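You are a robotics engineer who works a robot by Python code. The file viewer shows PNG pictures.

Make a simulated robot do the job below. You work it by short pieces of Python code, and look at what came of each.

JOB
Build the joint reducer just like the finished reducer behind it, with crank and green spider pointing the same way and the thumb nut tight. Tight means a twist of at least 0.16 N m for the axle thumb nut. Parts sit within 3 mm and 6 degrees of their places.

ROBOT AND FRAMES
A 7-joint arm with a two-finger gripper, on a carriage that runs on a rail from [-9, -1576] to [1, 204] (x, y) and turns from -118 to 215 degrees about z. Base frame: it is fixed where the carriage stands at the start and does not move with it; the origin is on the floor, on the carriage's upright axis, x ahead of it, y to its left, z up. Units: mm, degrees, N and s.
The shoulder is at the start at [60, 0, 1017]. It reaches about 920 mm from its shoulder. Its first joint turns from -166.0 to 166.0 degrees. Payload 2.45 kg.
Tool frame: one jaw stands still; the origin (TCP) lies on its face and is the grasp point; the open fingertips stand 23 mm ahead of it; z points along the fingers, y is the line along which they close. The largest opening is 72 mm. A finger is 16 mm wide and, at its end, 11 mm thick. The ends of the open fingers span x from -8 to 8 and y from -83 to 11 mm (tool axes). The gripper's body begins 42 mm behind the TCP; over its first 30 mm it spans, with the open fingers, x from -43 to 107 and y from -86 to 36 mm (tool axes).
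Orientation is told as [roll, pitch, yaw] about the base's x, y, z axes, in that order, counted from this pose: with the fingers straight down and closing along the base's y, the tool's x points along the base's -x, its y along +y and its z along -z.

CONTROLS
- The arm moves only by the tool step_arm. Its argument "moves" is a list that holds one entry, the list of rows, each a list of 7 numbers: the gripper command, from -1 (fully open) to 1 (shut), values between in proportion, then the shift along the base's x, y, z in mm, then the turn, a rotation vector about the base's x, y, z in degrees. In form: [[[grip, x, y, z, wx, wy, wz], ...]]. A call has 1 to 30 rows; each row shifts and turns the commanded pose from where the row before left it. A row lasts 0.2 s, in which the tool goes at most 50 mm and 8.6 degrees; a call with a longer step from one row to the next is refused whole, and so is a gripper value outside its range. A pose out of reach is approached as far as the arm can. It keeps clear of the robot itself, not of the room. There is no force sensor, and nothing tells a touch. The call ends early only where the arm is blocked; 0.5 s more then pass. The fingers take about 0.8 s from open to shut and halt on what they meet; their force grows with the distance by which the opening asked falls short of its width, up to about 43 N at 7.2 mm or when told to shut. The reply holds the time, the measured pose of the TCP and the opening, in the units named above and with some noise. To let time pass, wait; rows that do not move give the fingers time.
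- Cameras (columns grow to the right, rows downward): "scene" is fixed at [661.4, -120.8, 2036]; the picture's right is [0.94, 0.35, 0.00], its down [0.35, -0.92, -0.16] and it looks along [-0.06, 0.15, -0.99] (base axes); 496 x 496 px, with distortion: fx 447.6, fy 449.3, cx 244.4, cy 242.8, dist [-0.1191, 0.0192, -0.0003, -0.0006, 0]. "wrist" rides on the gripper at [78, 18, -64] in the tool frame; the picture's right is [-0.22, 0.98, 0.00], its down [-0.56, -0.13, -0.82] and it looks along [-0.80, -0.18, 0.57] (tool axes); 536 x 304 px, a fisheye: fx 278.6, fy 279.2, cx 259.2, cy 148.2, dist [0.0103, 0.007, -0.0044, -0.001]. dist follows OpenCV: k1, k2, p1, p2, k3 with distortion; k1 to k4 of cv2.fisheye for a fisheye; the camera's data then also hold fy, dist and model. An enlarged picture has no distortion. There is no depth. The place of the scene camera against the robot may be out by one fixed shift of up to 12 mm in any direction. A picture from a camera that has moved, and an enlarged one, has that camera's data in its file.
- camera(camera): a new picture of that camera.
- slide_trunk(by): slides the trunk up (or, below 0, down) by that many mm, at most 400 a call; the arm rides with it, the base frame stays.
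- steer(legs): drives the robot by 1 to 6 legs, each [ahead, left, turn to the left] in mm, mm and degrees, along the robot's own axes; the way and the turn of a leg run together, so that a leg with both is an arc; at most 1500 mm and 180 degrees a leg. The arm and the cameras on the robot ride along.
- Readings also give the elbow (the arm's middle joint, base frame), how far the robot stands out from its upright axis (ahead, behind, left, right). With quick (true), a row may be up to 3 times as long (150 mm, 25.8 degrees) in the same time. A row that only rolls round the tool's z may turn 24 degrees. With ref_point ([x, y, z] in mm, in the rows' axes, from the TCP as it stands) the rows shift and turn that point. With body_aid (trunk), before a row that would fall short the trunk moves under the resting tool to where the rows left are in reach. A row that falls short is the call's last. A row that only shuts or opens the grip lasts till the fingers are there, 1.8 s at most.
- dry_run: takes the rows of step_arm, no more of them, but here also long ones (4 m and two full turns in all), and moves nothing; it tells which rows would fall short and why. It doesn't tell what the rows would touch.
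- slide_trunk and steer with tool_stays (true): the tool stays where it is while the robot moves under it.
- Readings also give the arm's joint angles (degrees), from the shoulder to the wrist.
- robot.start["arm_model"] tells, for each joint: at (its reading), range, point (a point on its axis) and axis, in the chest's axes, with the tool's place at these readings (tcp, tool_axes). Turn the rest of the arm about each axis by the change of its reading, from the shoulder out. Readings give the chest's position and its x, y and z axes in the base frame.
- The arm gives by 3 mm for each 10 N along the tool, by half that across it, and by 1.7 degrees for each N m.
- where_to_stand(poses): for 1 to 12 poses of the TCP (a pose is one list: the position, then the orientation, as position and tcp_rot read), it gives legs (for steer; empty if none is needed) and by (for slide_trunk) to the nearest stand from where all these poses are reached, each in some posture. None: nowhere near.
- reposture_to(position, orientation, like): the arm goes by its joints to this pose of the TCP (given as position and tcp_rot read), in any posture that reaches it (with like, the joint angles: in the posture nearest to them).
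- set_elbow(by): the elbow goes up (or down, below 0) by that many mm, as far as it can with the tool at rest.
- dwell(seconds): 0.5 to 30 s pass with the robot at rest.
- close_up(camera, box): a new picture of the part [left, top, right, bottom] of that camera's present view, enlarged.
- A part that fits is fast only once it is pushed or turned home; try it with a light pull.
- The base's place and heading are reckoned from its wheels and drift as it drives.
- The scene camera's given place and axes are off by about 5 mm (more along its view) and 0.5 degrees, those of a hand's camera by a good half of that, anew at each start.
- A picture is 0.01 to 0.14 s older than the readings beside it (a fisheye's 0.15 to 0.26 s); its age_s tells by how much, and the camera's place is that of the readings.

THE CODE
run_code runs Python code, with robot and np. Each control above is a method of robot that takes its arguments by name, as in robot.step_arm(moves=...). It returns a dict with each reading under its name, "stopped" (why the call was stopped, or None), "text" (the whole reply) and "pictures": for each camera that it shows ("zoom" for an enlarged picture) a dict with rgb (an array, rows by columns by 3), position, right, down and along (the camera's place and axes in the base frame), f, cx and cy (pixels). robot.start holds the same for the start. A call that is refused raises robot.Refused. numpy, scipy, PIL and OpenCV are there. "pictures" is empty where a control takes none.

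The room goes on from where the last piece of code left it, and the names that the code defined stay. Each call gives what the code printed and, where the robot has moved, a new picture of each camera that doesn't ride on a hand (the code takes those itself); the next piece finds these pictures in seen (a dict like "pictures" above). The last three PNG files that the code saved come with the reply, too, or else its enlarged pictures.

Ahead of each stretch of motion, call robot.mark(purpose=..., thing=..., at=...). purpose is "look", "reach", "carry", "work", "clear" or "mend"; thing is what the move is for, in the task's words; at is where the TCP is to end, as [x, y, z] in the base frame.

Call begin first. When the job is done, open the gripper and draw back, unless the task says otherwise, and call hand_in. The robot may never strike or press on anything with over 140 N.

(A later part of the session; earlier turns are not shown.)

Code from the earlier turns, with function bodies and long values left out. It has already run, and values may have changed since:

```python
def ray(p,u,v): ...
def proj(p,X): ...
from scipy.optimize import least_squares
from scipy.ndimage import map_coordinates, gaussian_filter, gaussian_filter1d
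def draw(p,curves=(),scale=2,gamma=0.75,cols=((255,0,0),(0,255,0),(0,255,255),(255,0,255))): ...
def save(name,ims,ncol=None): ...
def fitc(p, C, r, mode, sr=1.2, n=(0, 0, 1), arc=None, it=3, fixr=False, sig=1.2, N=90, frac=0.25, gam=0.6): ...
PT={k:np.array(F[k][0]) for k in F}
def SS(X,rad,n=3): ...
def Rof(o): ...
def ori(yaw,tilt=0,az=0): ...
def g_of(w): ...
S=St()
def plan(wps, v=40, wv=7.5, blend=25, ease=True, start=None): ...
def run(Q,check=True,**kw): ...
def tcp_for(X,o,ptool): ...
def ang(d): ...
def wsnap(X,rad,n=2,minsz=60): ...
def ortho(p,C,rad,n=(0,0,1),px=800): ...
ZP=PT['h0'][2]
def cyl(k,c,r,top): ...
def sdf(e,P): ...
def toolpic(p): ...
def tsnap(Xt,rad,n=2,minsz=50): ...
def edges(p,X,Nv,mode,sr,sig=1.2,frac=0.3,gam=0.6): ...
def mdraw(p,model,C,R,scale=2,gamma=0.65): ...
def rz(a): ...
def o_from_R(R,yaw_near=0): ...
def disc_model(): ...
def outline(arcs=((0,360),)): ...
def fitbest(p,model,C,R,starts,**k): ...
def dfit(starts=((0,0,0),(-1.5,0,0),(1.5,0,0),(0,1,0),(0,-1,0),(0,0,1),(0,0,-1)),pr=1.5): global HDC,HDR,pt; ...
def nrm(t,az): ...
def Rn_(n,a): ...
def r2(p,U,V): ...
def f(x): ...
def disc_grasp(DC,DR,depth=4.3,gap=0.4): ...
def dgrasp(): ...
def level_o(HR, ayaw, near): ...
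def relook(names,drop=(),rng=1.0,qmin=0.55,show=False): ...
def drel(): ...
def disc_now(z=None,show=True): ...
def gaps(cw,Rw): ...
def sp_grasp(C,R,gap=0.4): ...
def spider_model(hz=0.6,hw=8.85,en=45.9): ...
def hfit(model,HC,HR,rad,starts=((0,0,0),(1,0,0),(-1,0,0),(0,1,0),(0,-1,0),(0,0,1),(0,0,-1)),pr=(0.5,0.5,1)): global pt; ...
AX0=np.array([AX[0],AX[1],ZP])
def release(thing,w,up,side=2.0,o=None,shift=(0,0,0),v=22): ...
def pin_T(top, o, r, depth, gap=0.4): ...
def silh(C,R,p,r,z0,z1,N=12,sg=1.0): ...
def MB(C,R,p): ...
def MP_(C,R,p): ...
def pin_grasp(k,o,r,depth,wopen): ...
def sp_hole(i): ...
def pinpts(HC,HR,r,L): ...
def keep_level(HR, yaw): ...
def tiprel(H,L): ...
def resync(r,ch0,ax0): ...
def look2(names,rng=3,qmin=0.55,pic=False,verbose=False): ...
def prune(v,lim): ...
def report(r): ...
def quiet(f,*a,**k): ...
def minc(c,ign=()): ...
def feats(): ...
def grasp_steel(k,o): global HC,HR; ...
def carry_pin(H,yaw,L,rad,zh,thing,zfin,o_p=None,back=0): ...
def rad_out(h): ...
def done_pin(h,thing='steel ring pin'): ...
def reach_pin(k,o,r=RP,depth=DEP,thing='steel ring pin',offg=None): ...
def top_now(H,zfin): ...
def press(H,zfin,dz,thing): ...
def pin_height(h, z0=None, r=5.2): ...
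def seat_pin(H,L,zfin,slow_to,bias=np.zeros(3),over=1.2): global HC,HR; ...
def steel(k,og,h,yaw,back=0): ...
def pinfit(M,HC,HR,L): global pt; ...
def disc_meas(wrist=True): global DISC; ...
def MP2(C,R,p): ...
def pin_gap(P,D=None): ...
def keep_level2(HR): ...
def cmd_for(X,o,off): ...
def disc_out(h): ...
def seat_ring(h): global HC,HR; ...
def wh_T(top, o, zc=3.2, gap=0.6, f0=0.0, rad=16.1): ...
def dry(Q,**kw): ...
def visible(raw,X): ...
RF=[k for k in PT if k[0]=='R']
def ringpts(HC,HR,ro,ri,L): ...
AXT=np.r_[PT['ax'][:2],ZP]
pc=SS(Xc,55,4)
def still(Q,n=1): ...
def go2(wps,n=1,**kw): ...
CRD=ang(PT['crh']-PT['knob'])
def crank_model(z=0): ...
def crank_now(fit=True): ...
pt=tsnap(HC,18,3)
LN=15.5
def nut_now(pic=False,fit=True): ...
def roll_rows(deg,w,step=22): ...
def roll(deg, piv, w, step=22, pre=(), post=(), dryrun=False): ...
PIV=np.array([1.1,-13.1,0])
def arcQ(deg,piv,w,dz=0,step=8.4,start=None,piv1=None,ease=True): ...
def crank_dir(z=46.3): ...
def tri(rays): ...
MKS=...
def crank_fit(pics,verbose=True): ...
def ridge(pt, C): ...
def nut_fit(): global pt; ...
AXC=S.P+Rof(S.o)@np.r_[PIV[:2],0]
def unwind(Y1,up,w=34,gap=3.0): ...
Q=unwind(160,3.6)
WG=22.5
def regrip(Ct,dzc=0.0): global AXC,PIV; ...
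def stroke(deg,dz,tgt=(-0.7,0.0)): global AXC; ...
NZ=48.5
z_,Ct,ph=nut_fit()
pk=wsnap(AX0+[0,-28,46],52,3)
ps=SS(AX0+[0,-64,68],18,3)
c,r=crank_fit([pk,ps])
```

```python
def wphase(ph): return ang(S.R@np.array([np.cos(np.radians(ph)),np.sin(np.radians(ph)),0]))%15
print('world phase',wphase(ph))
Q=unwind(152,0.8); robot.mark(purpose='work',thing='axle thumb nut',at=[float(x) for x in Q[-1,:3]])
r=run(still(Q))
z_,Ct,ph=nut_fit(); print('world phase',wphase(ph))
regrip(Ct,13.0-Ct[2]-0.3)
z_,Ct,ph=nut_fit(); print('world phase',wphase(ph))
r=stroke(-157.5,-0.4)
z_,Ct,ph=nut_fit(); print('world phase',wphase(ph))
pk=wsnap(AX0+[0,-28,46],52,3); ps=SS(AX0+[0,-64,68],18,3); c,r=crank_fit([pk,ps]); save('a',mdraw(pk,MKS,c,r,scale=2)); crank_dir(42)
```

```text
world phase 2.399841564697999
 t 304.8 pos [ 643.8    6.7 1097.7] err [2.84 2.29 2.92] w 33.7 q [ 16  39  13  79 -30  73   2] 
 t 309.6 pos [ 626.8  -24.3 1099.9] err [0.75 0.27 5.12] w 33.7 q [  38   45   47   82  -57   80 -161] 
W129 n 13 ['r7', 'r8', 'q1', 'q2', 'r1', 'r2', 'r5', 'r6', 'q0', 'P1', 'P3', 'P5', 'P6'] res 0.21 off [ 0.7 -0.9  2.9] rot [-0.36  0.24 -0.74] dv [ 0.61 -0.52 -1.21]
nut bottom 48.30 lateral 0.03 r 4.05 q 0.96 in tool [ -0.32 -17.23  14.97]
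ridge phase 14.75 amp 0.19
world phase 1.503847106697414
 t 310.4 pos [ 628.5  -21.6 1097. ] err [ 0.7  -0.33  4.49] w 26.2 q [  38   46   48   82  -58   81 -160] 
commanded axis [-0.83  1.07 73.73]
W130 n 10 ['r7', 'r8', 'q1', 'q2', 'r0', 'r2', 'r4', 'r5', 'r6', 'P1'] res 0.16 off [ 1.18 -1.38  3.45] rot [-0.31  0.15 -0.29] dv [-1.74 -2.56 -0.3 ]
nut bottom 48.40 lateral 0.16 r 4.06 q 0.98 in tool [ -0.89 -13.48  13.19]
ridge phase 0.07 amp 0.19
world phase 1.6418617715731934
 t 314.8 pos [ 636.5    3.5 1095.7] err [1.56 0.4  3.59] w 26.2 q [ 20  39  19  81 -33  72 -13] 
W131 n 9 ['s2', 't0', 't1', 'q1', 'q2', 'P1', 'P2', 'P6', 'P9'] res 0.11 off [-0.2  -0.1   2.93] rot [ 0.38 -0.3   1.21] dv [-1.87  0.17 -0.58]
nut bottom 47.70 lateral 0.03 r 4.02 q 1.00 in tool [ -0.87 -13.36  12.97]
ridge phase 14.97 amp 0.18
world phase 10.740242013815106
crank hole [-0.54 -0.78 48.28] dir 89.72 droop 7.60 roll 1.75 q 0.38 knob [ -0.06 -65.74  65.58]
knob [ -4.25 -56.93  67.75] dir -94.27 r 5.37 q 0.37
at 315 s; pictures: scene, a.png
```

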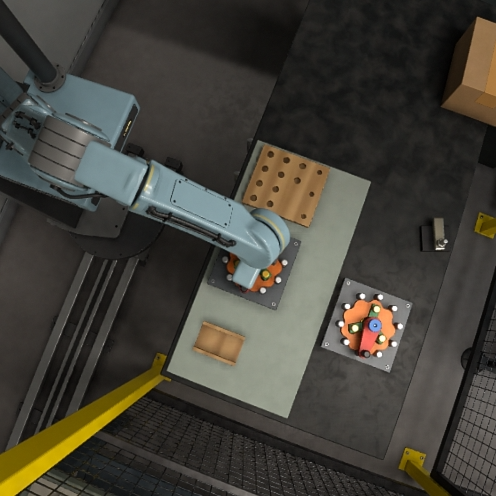

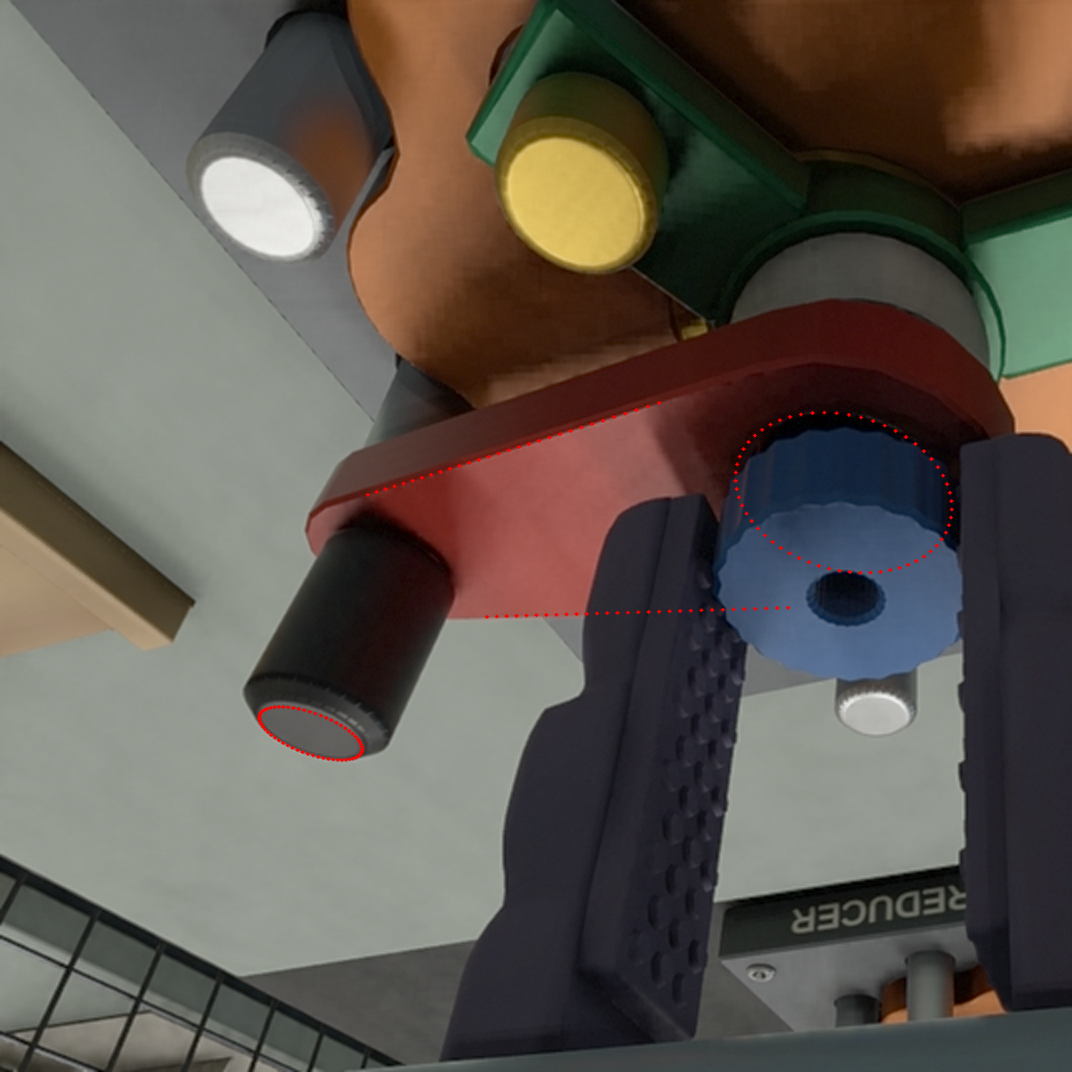

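```python
r=stroke(-187.5,-0.6)
NZ=47.5; z_,Ct,ph=nut_fit(); print('world phase',wphase(ph))
pk=wsnap(AX0+[0,-28,46],52,3); ps=SS(AX0+[0,-64,68],18,3); c,r=crank_fit([pk,ps]); save('a',mdraw(pk,MKS,c,r,scale=2)); crank_dir(42)
```

```text
t 320.0 pos [ 631.9  -22.5 1096.1] err [0.65 0.99 4.59] w 26.2 q [ -5  41 -28  80  -1  75 147] 
W132 n 16 ['s1', 'ax', 'r7', 'r8', 'q1', 'q2', 'r0', 'r1', 'r2', 'r4', 'r5', 'r6', 'P1', 'P4', 'P5', 'P6'] res 0.17 off [1.17 0.01 3.02] rot [-0.19  0.44 -0.25] dv [ 0.56 -1.59 -0.14]
nut bottom 47.31 lateral 0.07 r 4.03 q 0.96 in tool [ -0.77 -13.32  12.87]
ridge phase 14.01 amp 0.18
world phase 2.7363371896265107
crank hole [ 0.75 -0.83 47.73] dir 89.19 droop 6.63 roll 1.24 q 0.41 knob [  0.4  -65.49  66.14]
knob [  0.32 -65.51  67.75] dir -89.72 r 5.54 q 1.00
at 320 s; pictures: scene, a.png
```

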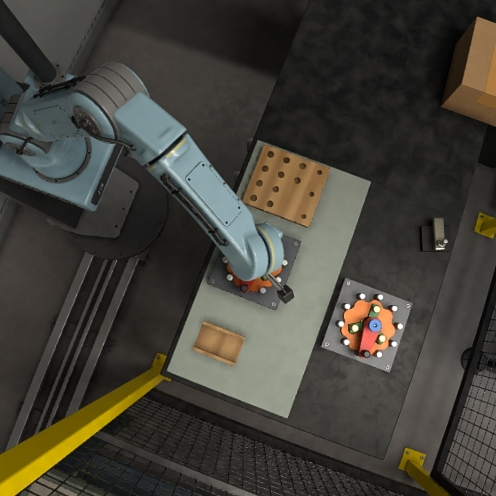

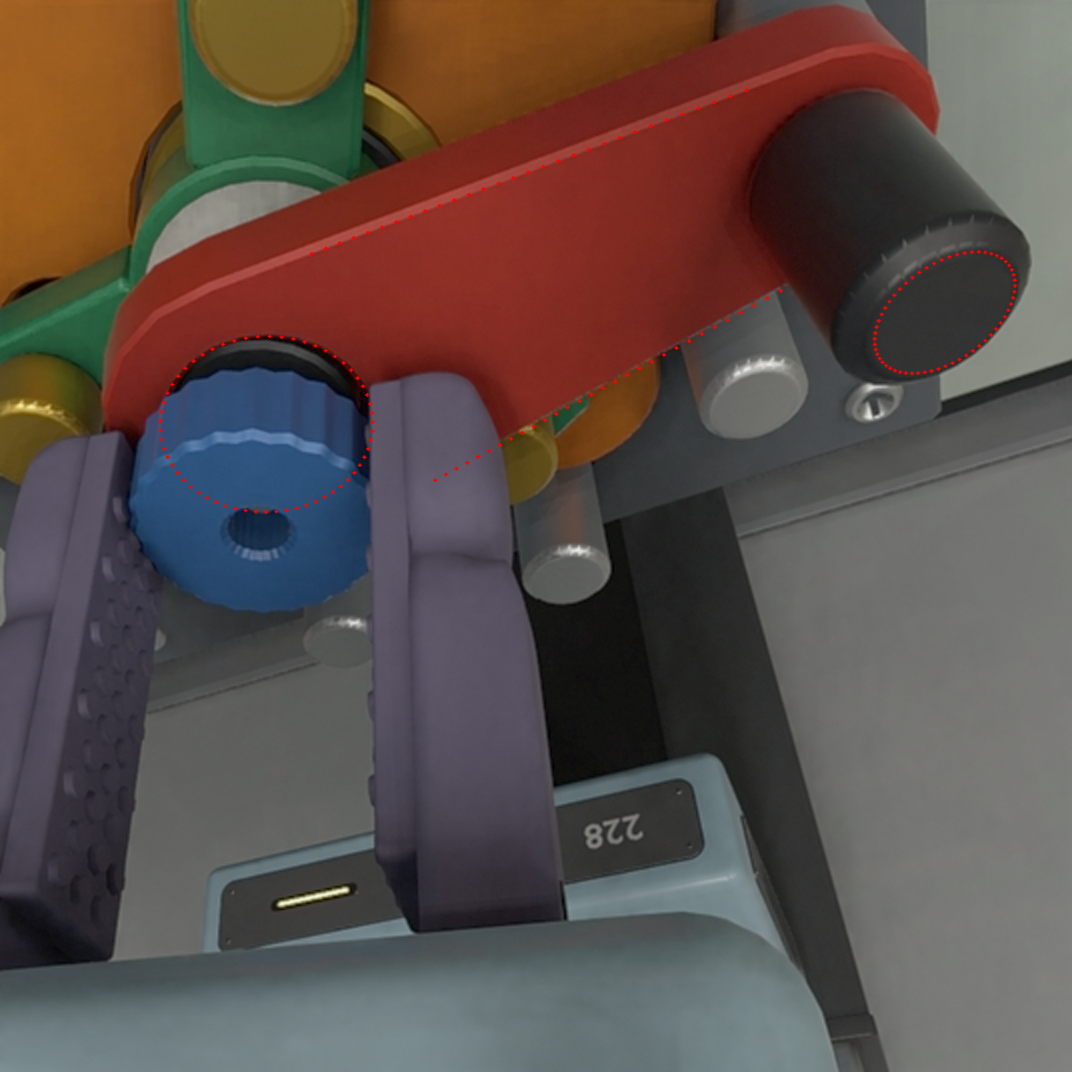

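```python
Q=unwind(152,1.6); robot.mark(purpose='work',thing='axle thumb nut',at=[float(x) for x in Q[-1,:3]])
r=run(still(Q))
z_,Ct,ph=nut_fit(); print('world phase',wphase(ph))
regrip(Ct,13.3-Ct[2]-0.3)
z_,Ct,ph=nut_fit(); print('world phase',wphase(ph))
r=stroke(-112.5,-0.3)
z_,Ct,ph=nut_fit(); print('world phase',wphase(ph))
pk=wsnap(AX0+[0,-28,46],52,3); ps=SS(AX0+[0,-64,68],18,3); c,r=crank_fit([pk,ps]); save('a',mdraw(pk,MKS,c,r,scale=2)); crank_dir(42)
```

```text
t 325.4 pos [ 641.7    4.6 1098.2] err [0.67 0.22 5.09] w 34.3 q [ 17  39  14  80 -30  73   3] 
 t 330.4 pos [ 626.4  -25.5 1098.2] err [ 0.35 -0.93  5.09] w 34.3 q [  39   45   47   82  -58   80 -161] 
W133 n 14 ['ax', 'r7', 'r8', 'q1', 'q2', 'r0', 'r1', 'r2', 'r5', 'r6', 'q0', 'P1', 'P3', 'P5'] res 0.16 off [ 0.22 -2.46  3.22] rot [-0.45  0.07 -0.16] dv [-0.95 -1.14 -0.88]
nut bottom 47.43 lateral 0.02 r 4.06 q 0.94 in tool [ -0.52 -18.82  14.48]
ridge phase 14.71 amp 0.19
world phase 2.12400200061181
 t 331.2 pos [ 628.6  -20.9 1096.6] err [ 0.05 -1.03  4.97] w 25.5 q [  38   46   47   81  -58   81 -161] 
commanded axis [-0.26  2.57 72.85]
W134 n 14 ['ax', 'r7', 'r8', 'q1', 'q2', 'r1', 'r2', 'r4', 'r5', 'r6', 'q0', 'P1', 'P2', 'P6'] res 0.25 off [ 0.93 -2.47  3.72] rot [-0.42  0.17 -0.28] dv [-1.38 -1.75 -0.9 ]
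nut bottom 47.20 lateral 0.01 r 4.06 q 0.97 in tool [ -1.14 -13.14  13.76]
ridge phase 14.35 amp 0.20
world phase 2.3769779317600026
 t 334.6 pos [ 626.6    0.3 1097.5] err [1.59 0.57 6.17] w 25.5 q [ 27  40  28  83 -40  73 -53] 
W135 n 20 ['s3', 't1', 'r7', 'r8', 'q1', 'q2', 'r0', 'r1', 'r2', 'r4', 'r5', 'r6', 'q0', 'P0', 'P2', 'P3', 'P8', 'P9', 'R4', 'R5'] res 0.23 off [ 0.19 -0.91  3.7 ] rot [0.28 0.13 1.05] dv [-0.62  0.87 -1.3 ]
nut bottom 46.85 lateral 0.07 r 4.04 q 0.99 in tool [ -1.25 -13.11  13.84]
ridge phase 14.36 amp 0.19
world phase 11.183297261502787
crank hole [-0.13 -0.36 47.65] dir 88.98 droop 6.34 roll 1.32 q 0.44 knob [ -0.69 -64.93  66.38]
knob [ -0.69 -64.97  67.75] dir -90.61 r 5.54 q 1.00
at 335 s; pictures: scene, a.png
```

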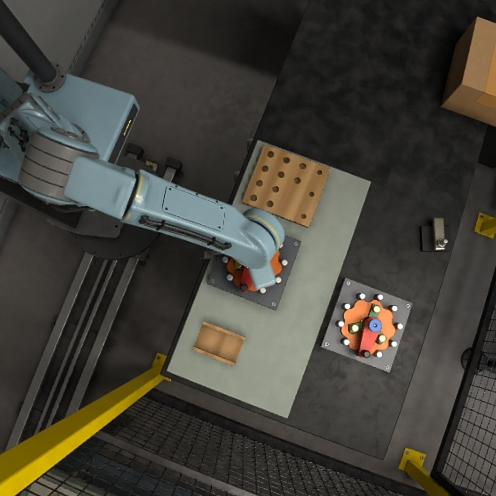

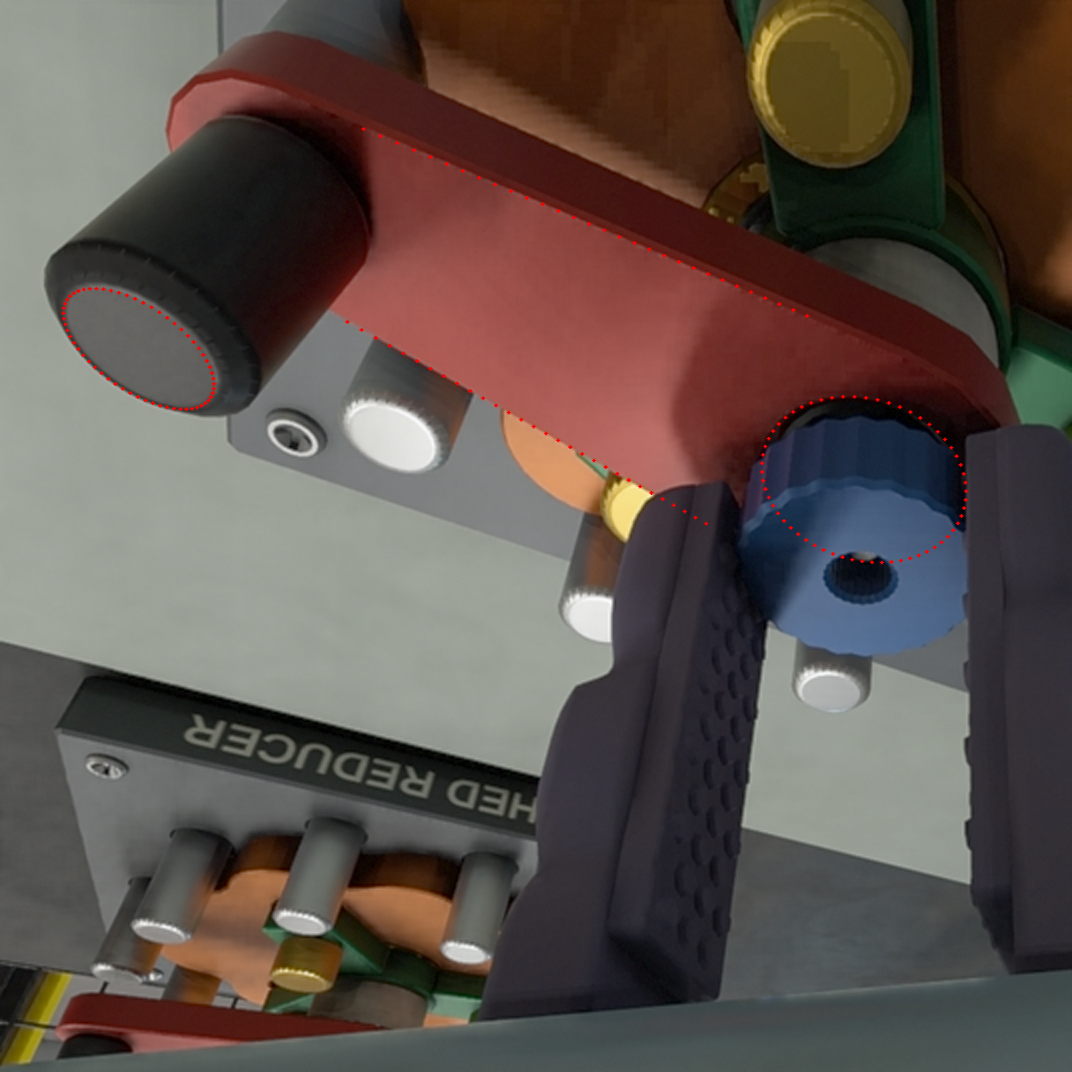

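```python
def nut_check():
    global NZ,ph,Ct
    z_,Ct,ph=nut_fit(); NZ=z_; print('world phase %.2f'%wphase(ph))
    pk=wsnap(AX0+[0,-28,46],52,3); ps=SS(AX0+[0,-64,68],18,3); c,r=crank_fit([pk,ps]); save('a',mdraw(pk,MKS,c,r,scale=2)); crank_dir(42)
NZ=46.7
r=stroke(-112.5,-0.3); nut_check()
```

```text
t 337.9 pos [ 646.4   -5.5 1095.9] err [-0.28  0.38  4.87] w 25.5 q [ 11  40   2  78 -22  73  45] 
W136 n 6 ['s3', 't0', 't1', 'P0', 'P5', 'P9'] res 0.12 off [0.13 0.89 3.84] rot [ 0.01 -0.15  0.73] dv [ 1.22  1.6  -0.25]
nut bottom 46.57 lateral 0.00 r 4.07 q 0.99 in tool [ -1.37 -13.22  13.98]
ridge phase 14.33 amp 0.17
world phase 3.40
crank hole [ 0.21 -0.28 47.53] dir 88.49 droop 5.54 roll 0.80 q 0.40 knob [ -1.12 -64.56  67.16]
knob [ -1.18 -64.56  67.75] dir -91.05 r 5.54 q 1.00
at 338 s; pictures: scene, a.png
```

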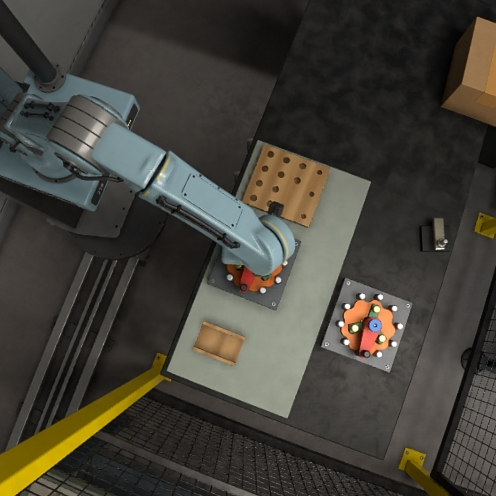

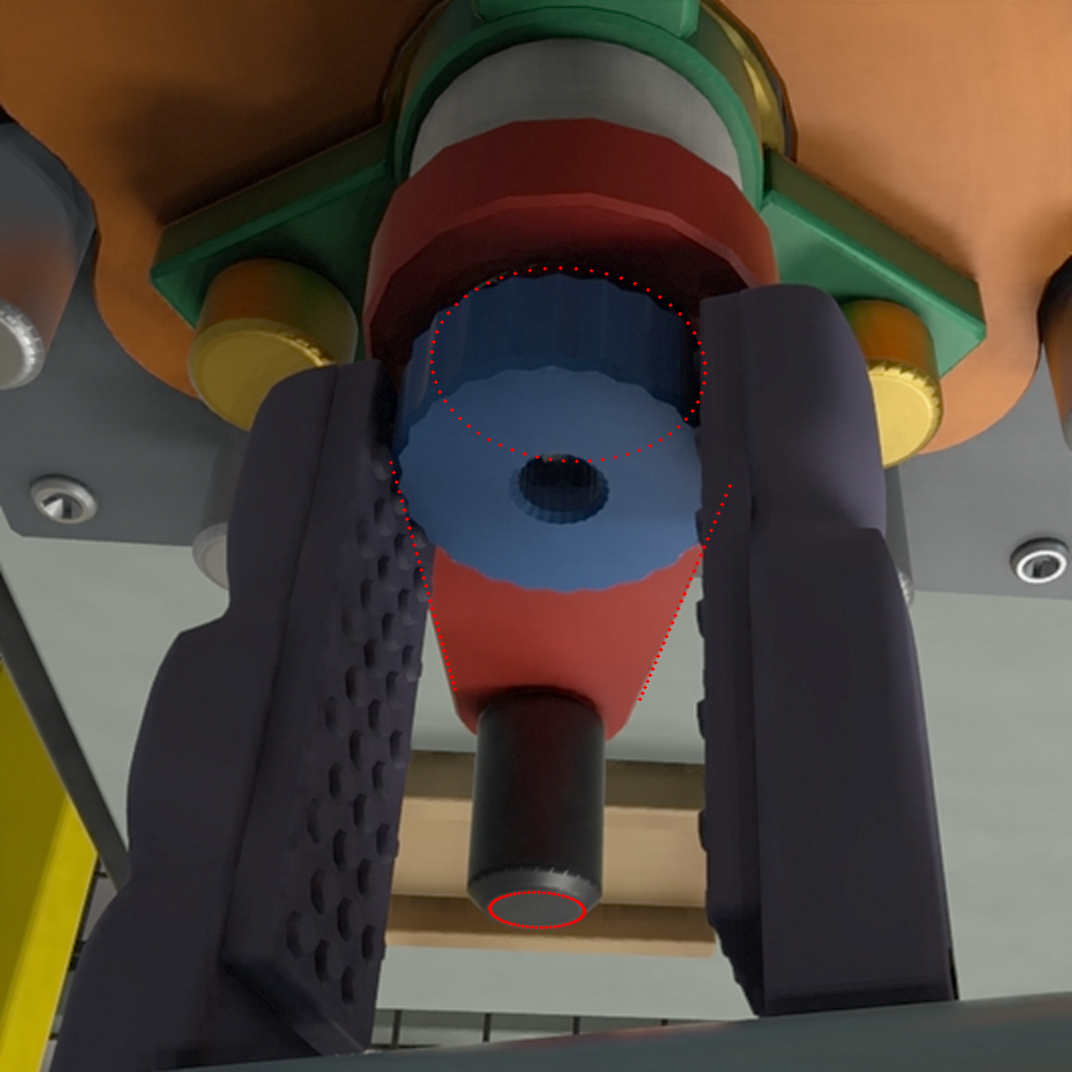

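```python
NZ=46.3
r=stroke(-127.5,-0.3); nut_check()
```

```text
t 341.6 pos [ 632.   -21.8 1095. ] err [2.25 1.3  4.27] w 25.5 q [ -7  42 -31  81   1  76 152] 
W137 n 15 ['ax', 'r7', 'r8', 'q1', 'q2', 'r0', 'r1', 'r2', 'r4', 'r5', 'r6', 'q0', 'P1', 'P2', 'P6'] res 0.25 off [1.49 0.2  3.9 ] rot [-0.4   0.43 -0.  ] dv [-2.77 -1.59 -1.4 ]
nut bottom 46.46 lateral 0.02 r 4.07 q 0.98 in tool [ -1.13 -13.1   13.77]
ridge phase 14.38 amp 0.19
world phase 10.12
crank hole [ 0.67 -0.26 47.09] dir 87.25 droop 4.73 roll 2.06 q 0.44 knob [ -1.48 -64.24  67.62]
knob [ -1.59 -64.21  67.75] dir -91.41 r 5.54 q 1.00
at 342 s; pictures: scene, a.png
```

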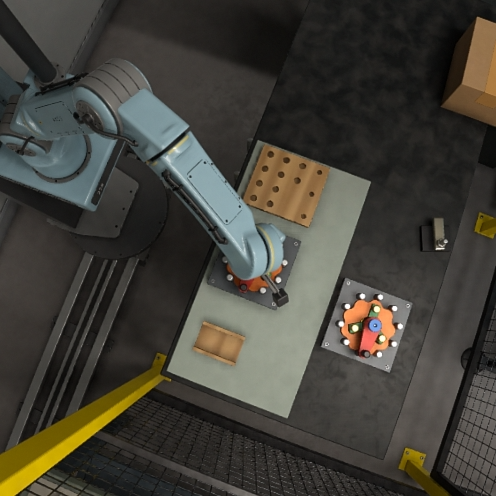

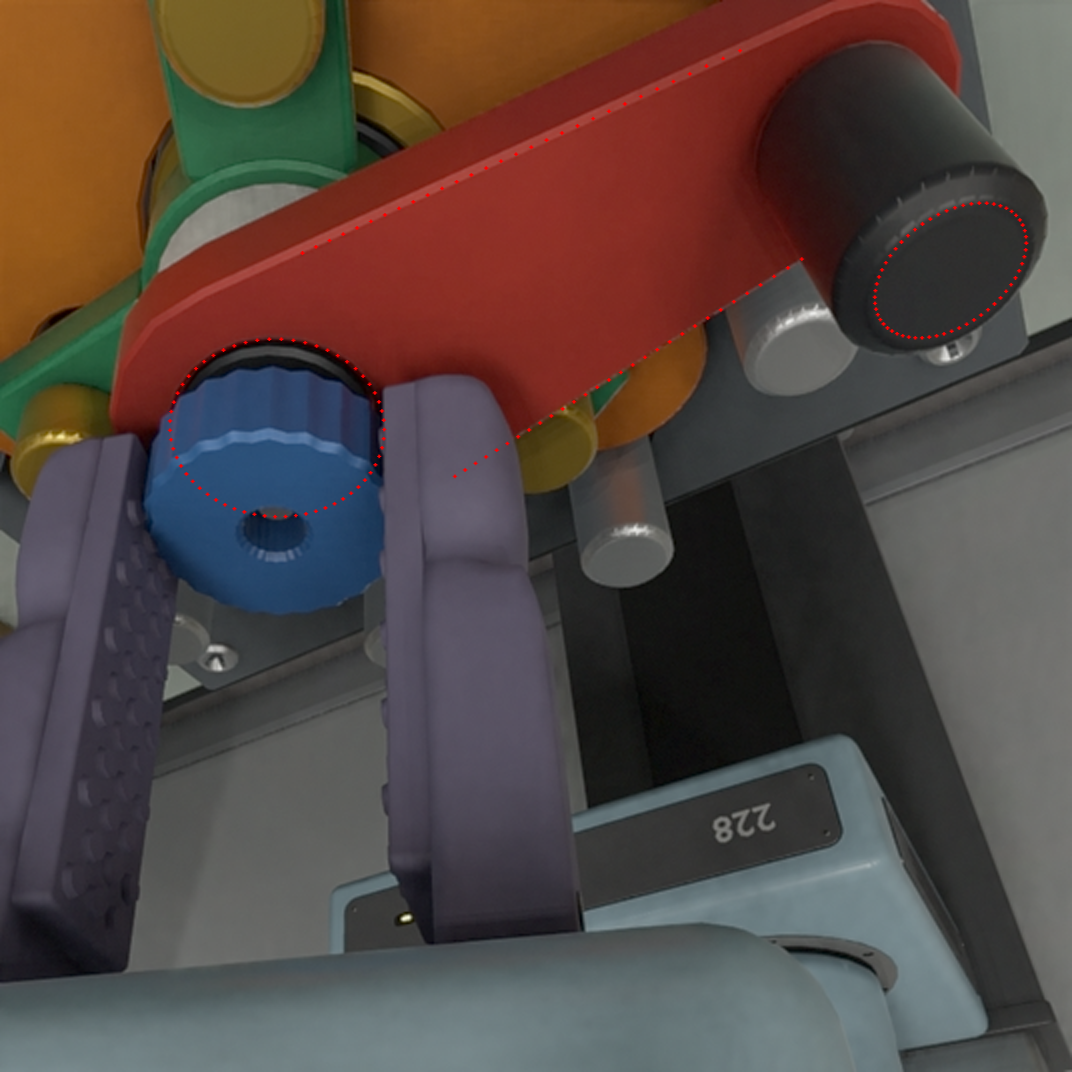

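```python
Q=unwind(152,0.6); robot.mark(purpose='work',thing='axle thumb nut',at=[float(x) for x in Q[-1,:3]])
r=run(still(Q))
z_,Ct,ph=nut_fit(); print('world phase',wphase(ph))
regrip(Ct,13.3-Ct[2]-0.3)
z_,Ct,ph=nut_fit(); print('world phase',wphase(ph))
NZ=46.0
r=stroke(-112.5,-0.3,tgt=(-0.6,0.6)); nut_check()
```

```text
t 347.0 pos [ 644.     4.5 1097. ] err [2.   0.63 5.67] w 33.5 q [ 17  40  14  79 -30  73   7] 
 t 352.1 pos [ 627.8  -24.3 1098.8] err [1.75 0.27 7.47] w 33.5 q [  38   46   48   82  -58   81 -161] 
W138 n 12 ['ax', 'r7', 'r8', 'q1', 'q2', 'r1', 'r2', 'r5', 'r6', 'q0', 'P1', 'P3'] res 0.16 off [ 1.94 -0.71  5.38] rot [-0.15  0.39 -0.39] dv [-1.17 -1.78 -0.37]
nut bottom 46.40 lateral 0.03 r 4.06 q 0.97 in tool [ -1.17 -16.4   15.94]
ridge phase 6.81 amp 0.18
world phase 9.797799443385507
 t 352.9 pos [ 629.1  -21.5 1093.9] err [1.69 0.51 5.51] w 25.8 q [  38   46   48   82  -58   81 -160] 
commanded axis [-1.98  0.73 69.61]
W139 n 14 ['ax', 'r7', 'r8', 'q1', 'q2', 'r0', 'r1', 'r2', 'r4', 'r5', 'r6', 'q0', 'P1', 'P2'] res 0.21 off [ 2.02 -0.58  5.59] rot [-0.19  0.31 -0.46] dv [-1.21 -1.16 -1.45]
nut bottom 46.28 lateral 0.03 r 4.06 q 0.96 in tool [ -1.22 -13.34  13.35]
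ridge phase 7.04 amp 0.17
world phase 9.500198829162201
 t 356.2 pos [ 625.8    0.5 1092.2] err [1.19 0.58 4.11] w 25.7 q [ 27  40  29  84 -41  73 -53] 
W140 n 19 ['s3', 'ax', 't1', 'r7', 'r8', 'q1', 'q2', 'r0', 'r1', 'r2', 'r4', 'r5', 'r6', 'q0', 'P0', 'P2', 'P3', 'P8', 'P9'] res 0.17 off [ 0.08 -1.34  4.11] rot [ 0.31 -0.02  2.08] dv [-1.33  0.08 -1.3 ]
nut bottom 46.02 lateral 0.06 r 4.07 q 0.99 in tool [ -1.54 -13.26  11.86]
ridge phase 0.31 amp 0.18
world phase 11.27
crank hole [-0.3  -0.28 47.84] dir 87.90 droop 5.65 roll 2.44 q 0.41 knob [ -1.56 -64.6   67.33]
knob [ -1.92 -63.97  67.75] dir -91.72 r 5.54 q 1.00
at 356 s; pictures: scene, a.png
```

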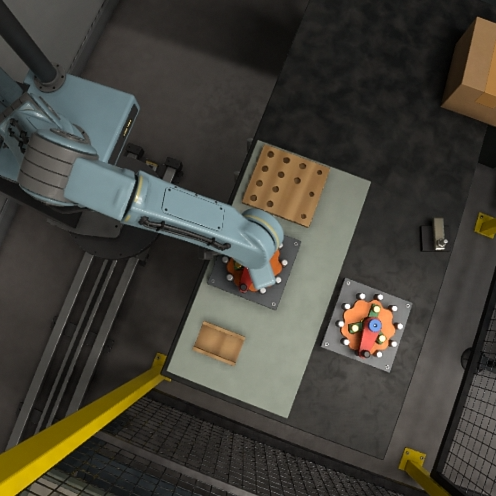

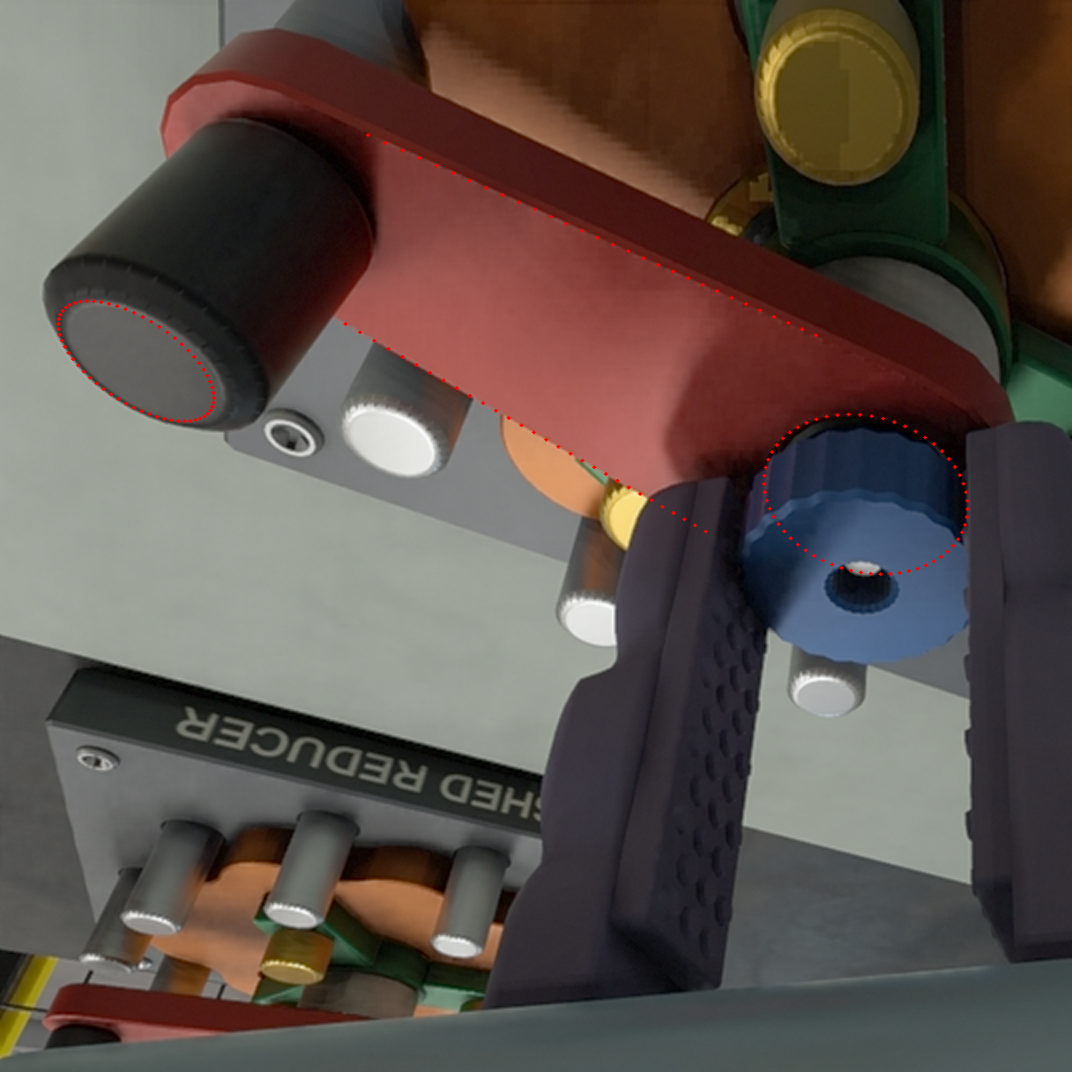

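```python
w0=wphase(ph); y0=ang(S.R[:,1])
PIV=np.array([-1.4,-13.45,0])
Q=arcQ(-8,PIV,WG,dz=0.5,step=3); r=run(still(Q,2))
z_,Ct,ph=nut_fit(); print('hand turned %.2f'%(ang(S.R[:,1])-y0),'nut turned %.2f'%((wphase(ph)-w0+7.5)%15-7.5))
save('a',draw(pt,scale=2))
```

```text
t 357.5 pos [ 628.3    1.7 1093. ] err [2.28 0.53 4.41] w 25.8 q [ 26  40  27  83 -39  73 -46] 
W141 n 18 ['s3', 't0', 't1', 'r7', 'r8', 'q1', 'q2', 'r0', 'r1', 'r2', 'r4', 'r5', 'r6', 'q0', 'P0', 'P2', 'P3', 'P8'] res 0.14 off [ 1.25 -0.48  3.89] rot [ 0.61  0.04 -0.26] dv [-1.77  0.81 -0.86]
nut bottom 46.07 lateral 0.09 r 4.07 q 1.00 in tool [ -0.59 -13.28  12.01]
ridge phase 5.09 amp 0.15
hand turned -10.34 nut turned -0.12
at 358 s; pictures: scene, a.png
```

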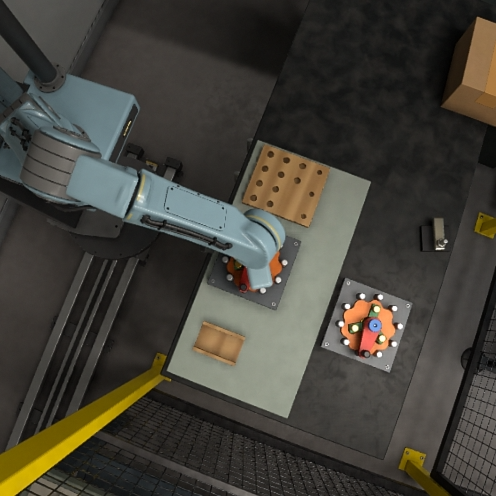

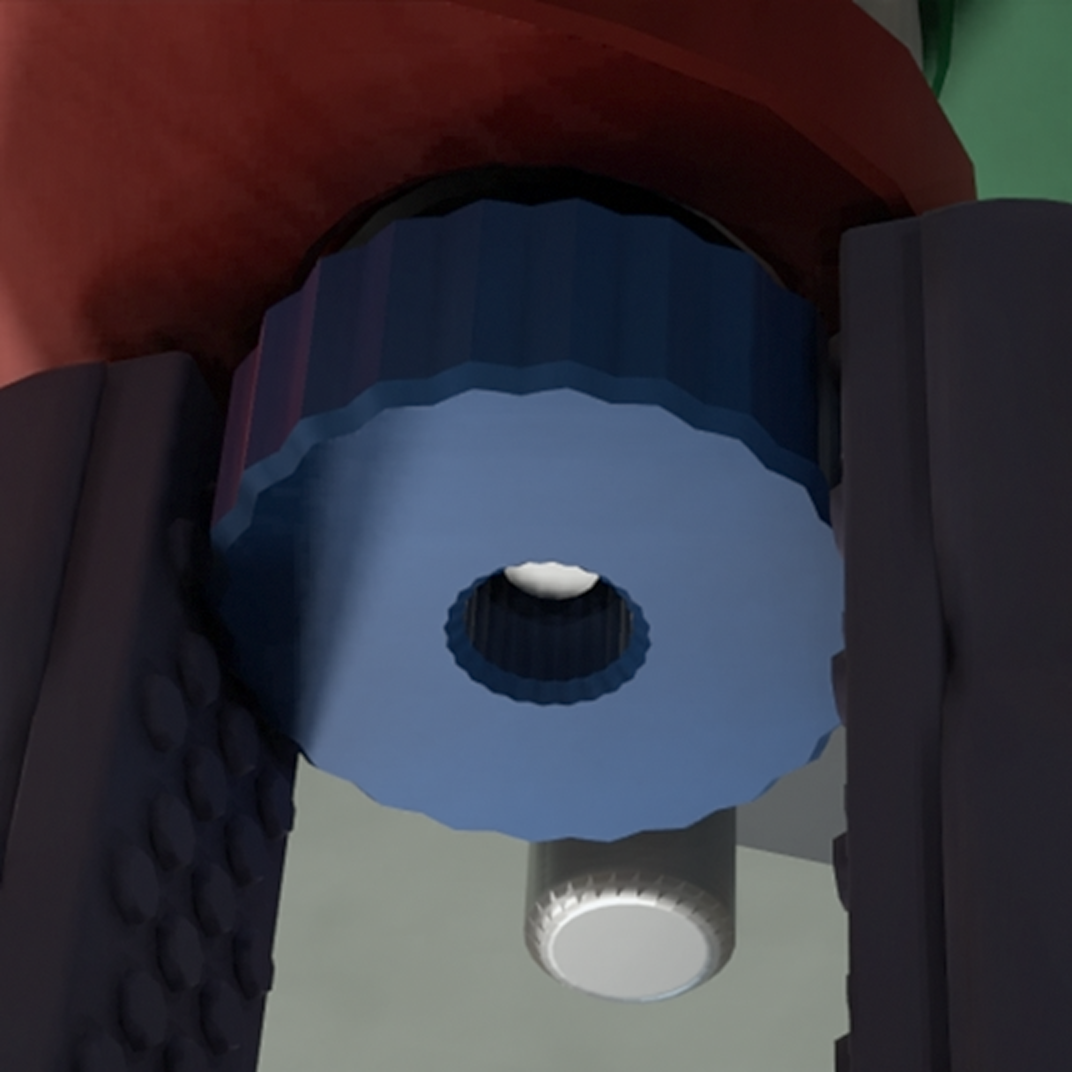

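```python
ty=Rof(S.o)[:,1]; cyl('nutf',AX0,13.6,ZP+61.6)
robot.mark(purpose='clear',thing='axle thumb nut',at=[float(x) for x in S.P+3*ty+[0,0,30]])
s=np.r_[S.P,S.o,S.w]
Q0=np.array([s,np.r_[S.P+[0,0,1.0],S.o,35],np.r_[S.P+1.2*ty+[0,0,2.0],S.o,35]])
Q1=plan([(S.P+3*ty+[0,0,4],S.o,35,4),(S.P+3*ty+[0,0,30],S.o,40,12)],blend=1.5,start=Q0[-1])
r=run(still(np.vstack([Q0,Q1[1:]]),2))
z_,Ct,ph=nut_fit(); print('world phase %.2f'%wphase(ph))
pk=wsnap(AX0+[0,-28,48],54,4); ps=SS(AX0+[0,-64,68],18,3); c,r=crank_fit([pk,ps]); save('a',mdraw(pk,MKS,c,r,scale=2)); crank_dir(42)
look2(feats()+RF,pic=True)
```

```text
t 359.5 pos [ 625.1    3.6 1124.7] err [ 0.64 -0.12  6.11] w 39.3 q [ 26  38  27  81 -39  77 -48] 
W142 n 20 ['s3', 'ax', 't0', 't1', 'r7', 'r8', 'q1', 'q2', 'r0', 'r1', 'r2', 'r4', 'r5', 'r6', 'q0', 'P0', 'P2', 'P8', 'P9', 'R3'] res 0.27 off [-0.15 -0.79  4.56] rot [ 0.59 -0.06 -0.79] dv [-2.33  1.6  -0.26]
nut bottom 45.90 lateral 0.03 r 4.08 q 0.98 in tool [ -1.89 -17.01  42.83]
ridge phase 4.61 amp 0.17
world phase 11.10
crank hole [-0.26  0.58 48.36] dir 87.63 droop 6.51 roll 2.23 q 0.42 knob [ -1.92 -64.03  66.88]
knob [ -1.98 -64.03  67.75] dir -91.77 r 5.54 q 1.00
W143 n 20 ['s3', 'ax', 't0', 't1', 'r7', 'r8', 'q1', 'q2', 'r0', 'r1', 'r2', 'r4', 'r5', 'r6', 'q0', 'P0', 'P2', 'P8', 'P9', 'R3'] res 0.26 off [-0.16 -0.79  4.55] rot [ 0.59 -0.07 -0.79] dv [-2.34  1.6  -0.26]
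at 360 s; pictures: scene, a.png, w.png
```

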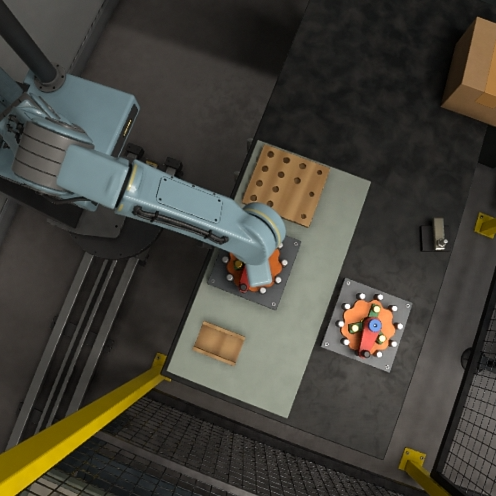

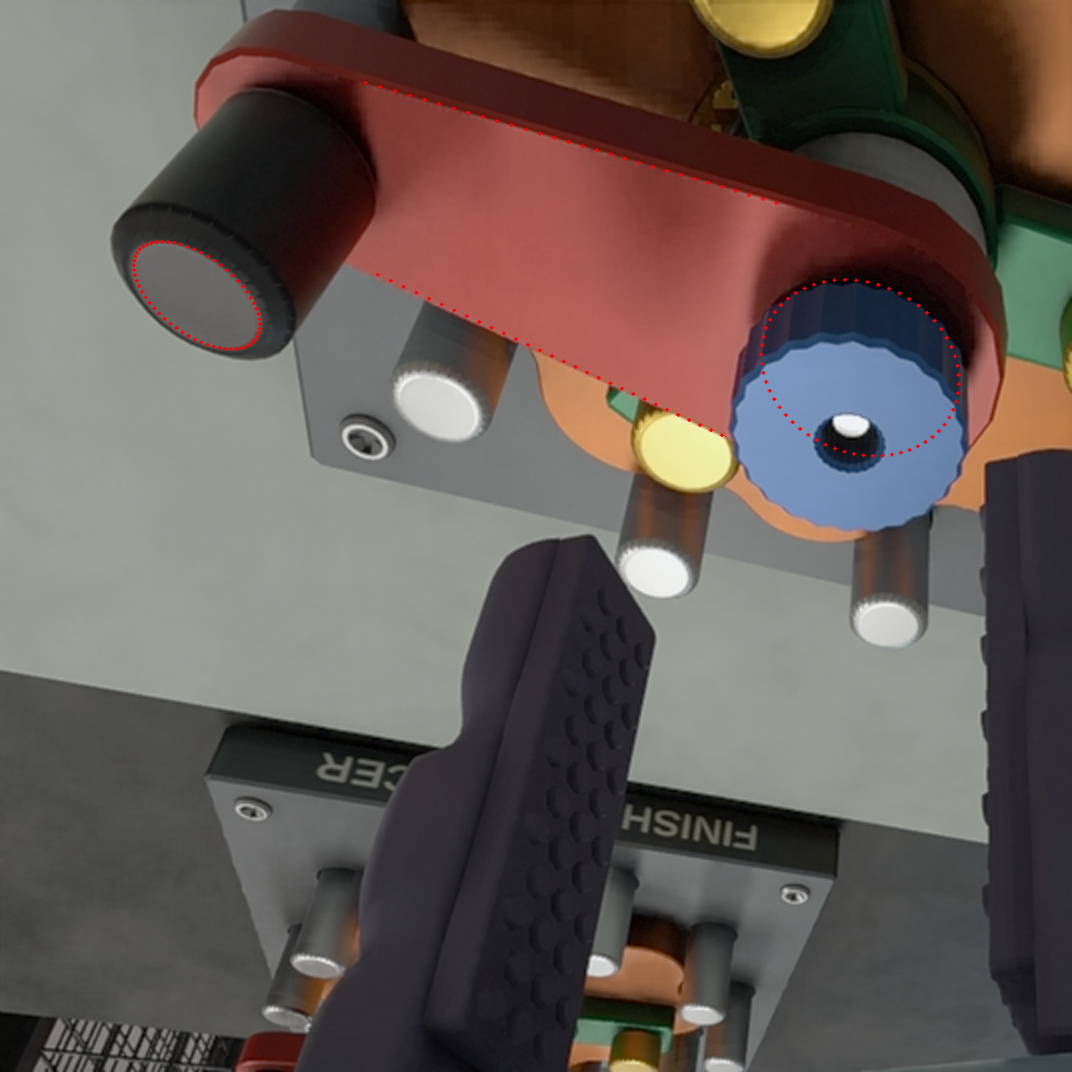

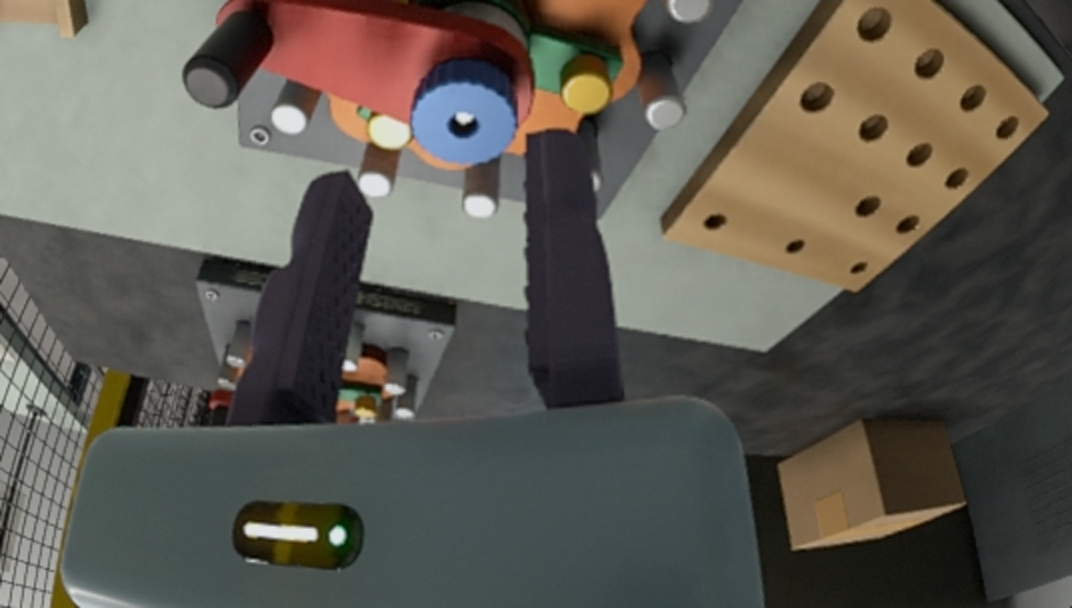

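```python
Xe=AX0+[-1,-55,44]; pe=SS(Xe,26,6)
im=ortho(pe,Xe,26,px=1040); save('a',np.clip(im,0,255).astype(np.uint8))
# the end cap's corners on the crank as it lay on the mat (earlier picture)
Xk=PT['crh']+rz(CRD)@[-62.1,0,0]
g=np.linspace(-20,20,1000); Rk=rz(CRD-90); X=Xk+(g[None,:,None]*Rk[:,0]-g[:,None,None]*Rk[:,1]); uv=proj(pc,X)
im=np.stack([map_coordinates(pc['avg'][...,c_],[uv[...,1],uv[...,0]],order=1) for c_ in range(3)],-1); save('b',np.clip(im,0,255).astype(np.uint8))
```

```text
at 360 s; pictures: a.png, b.png
```

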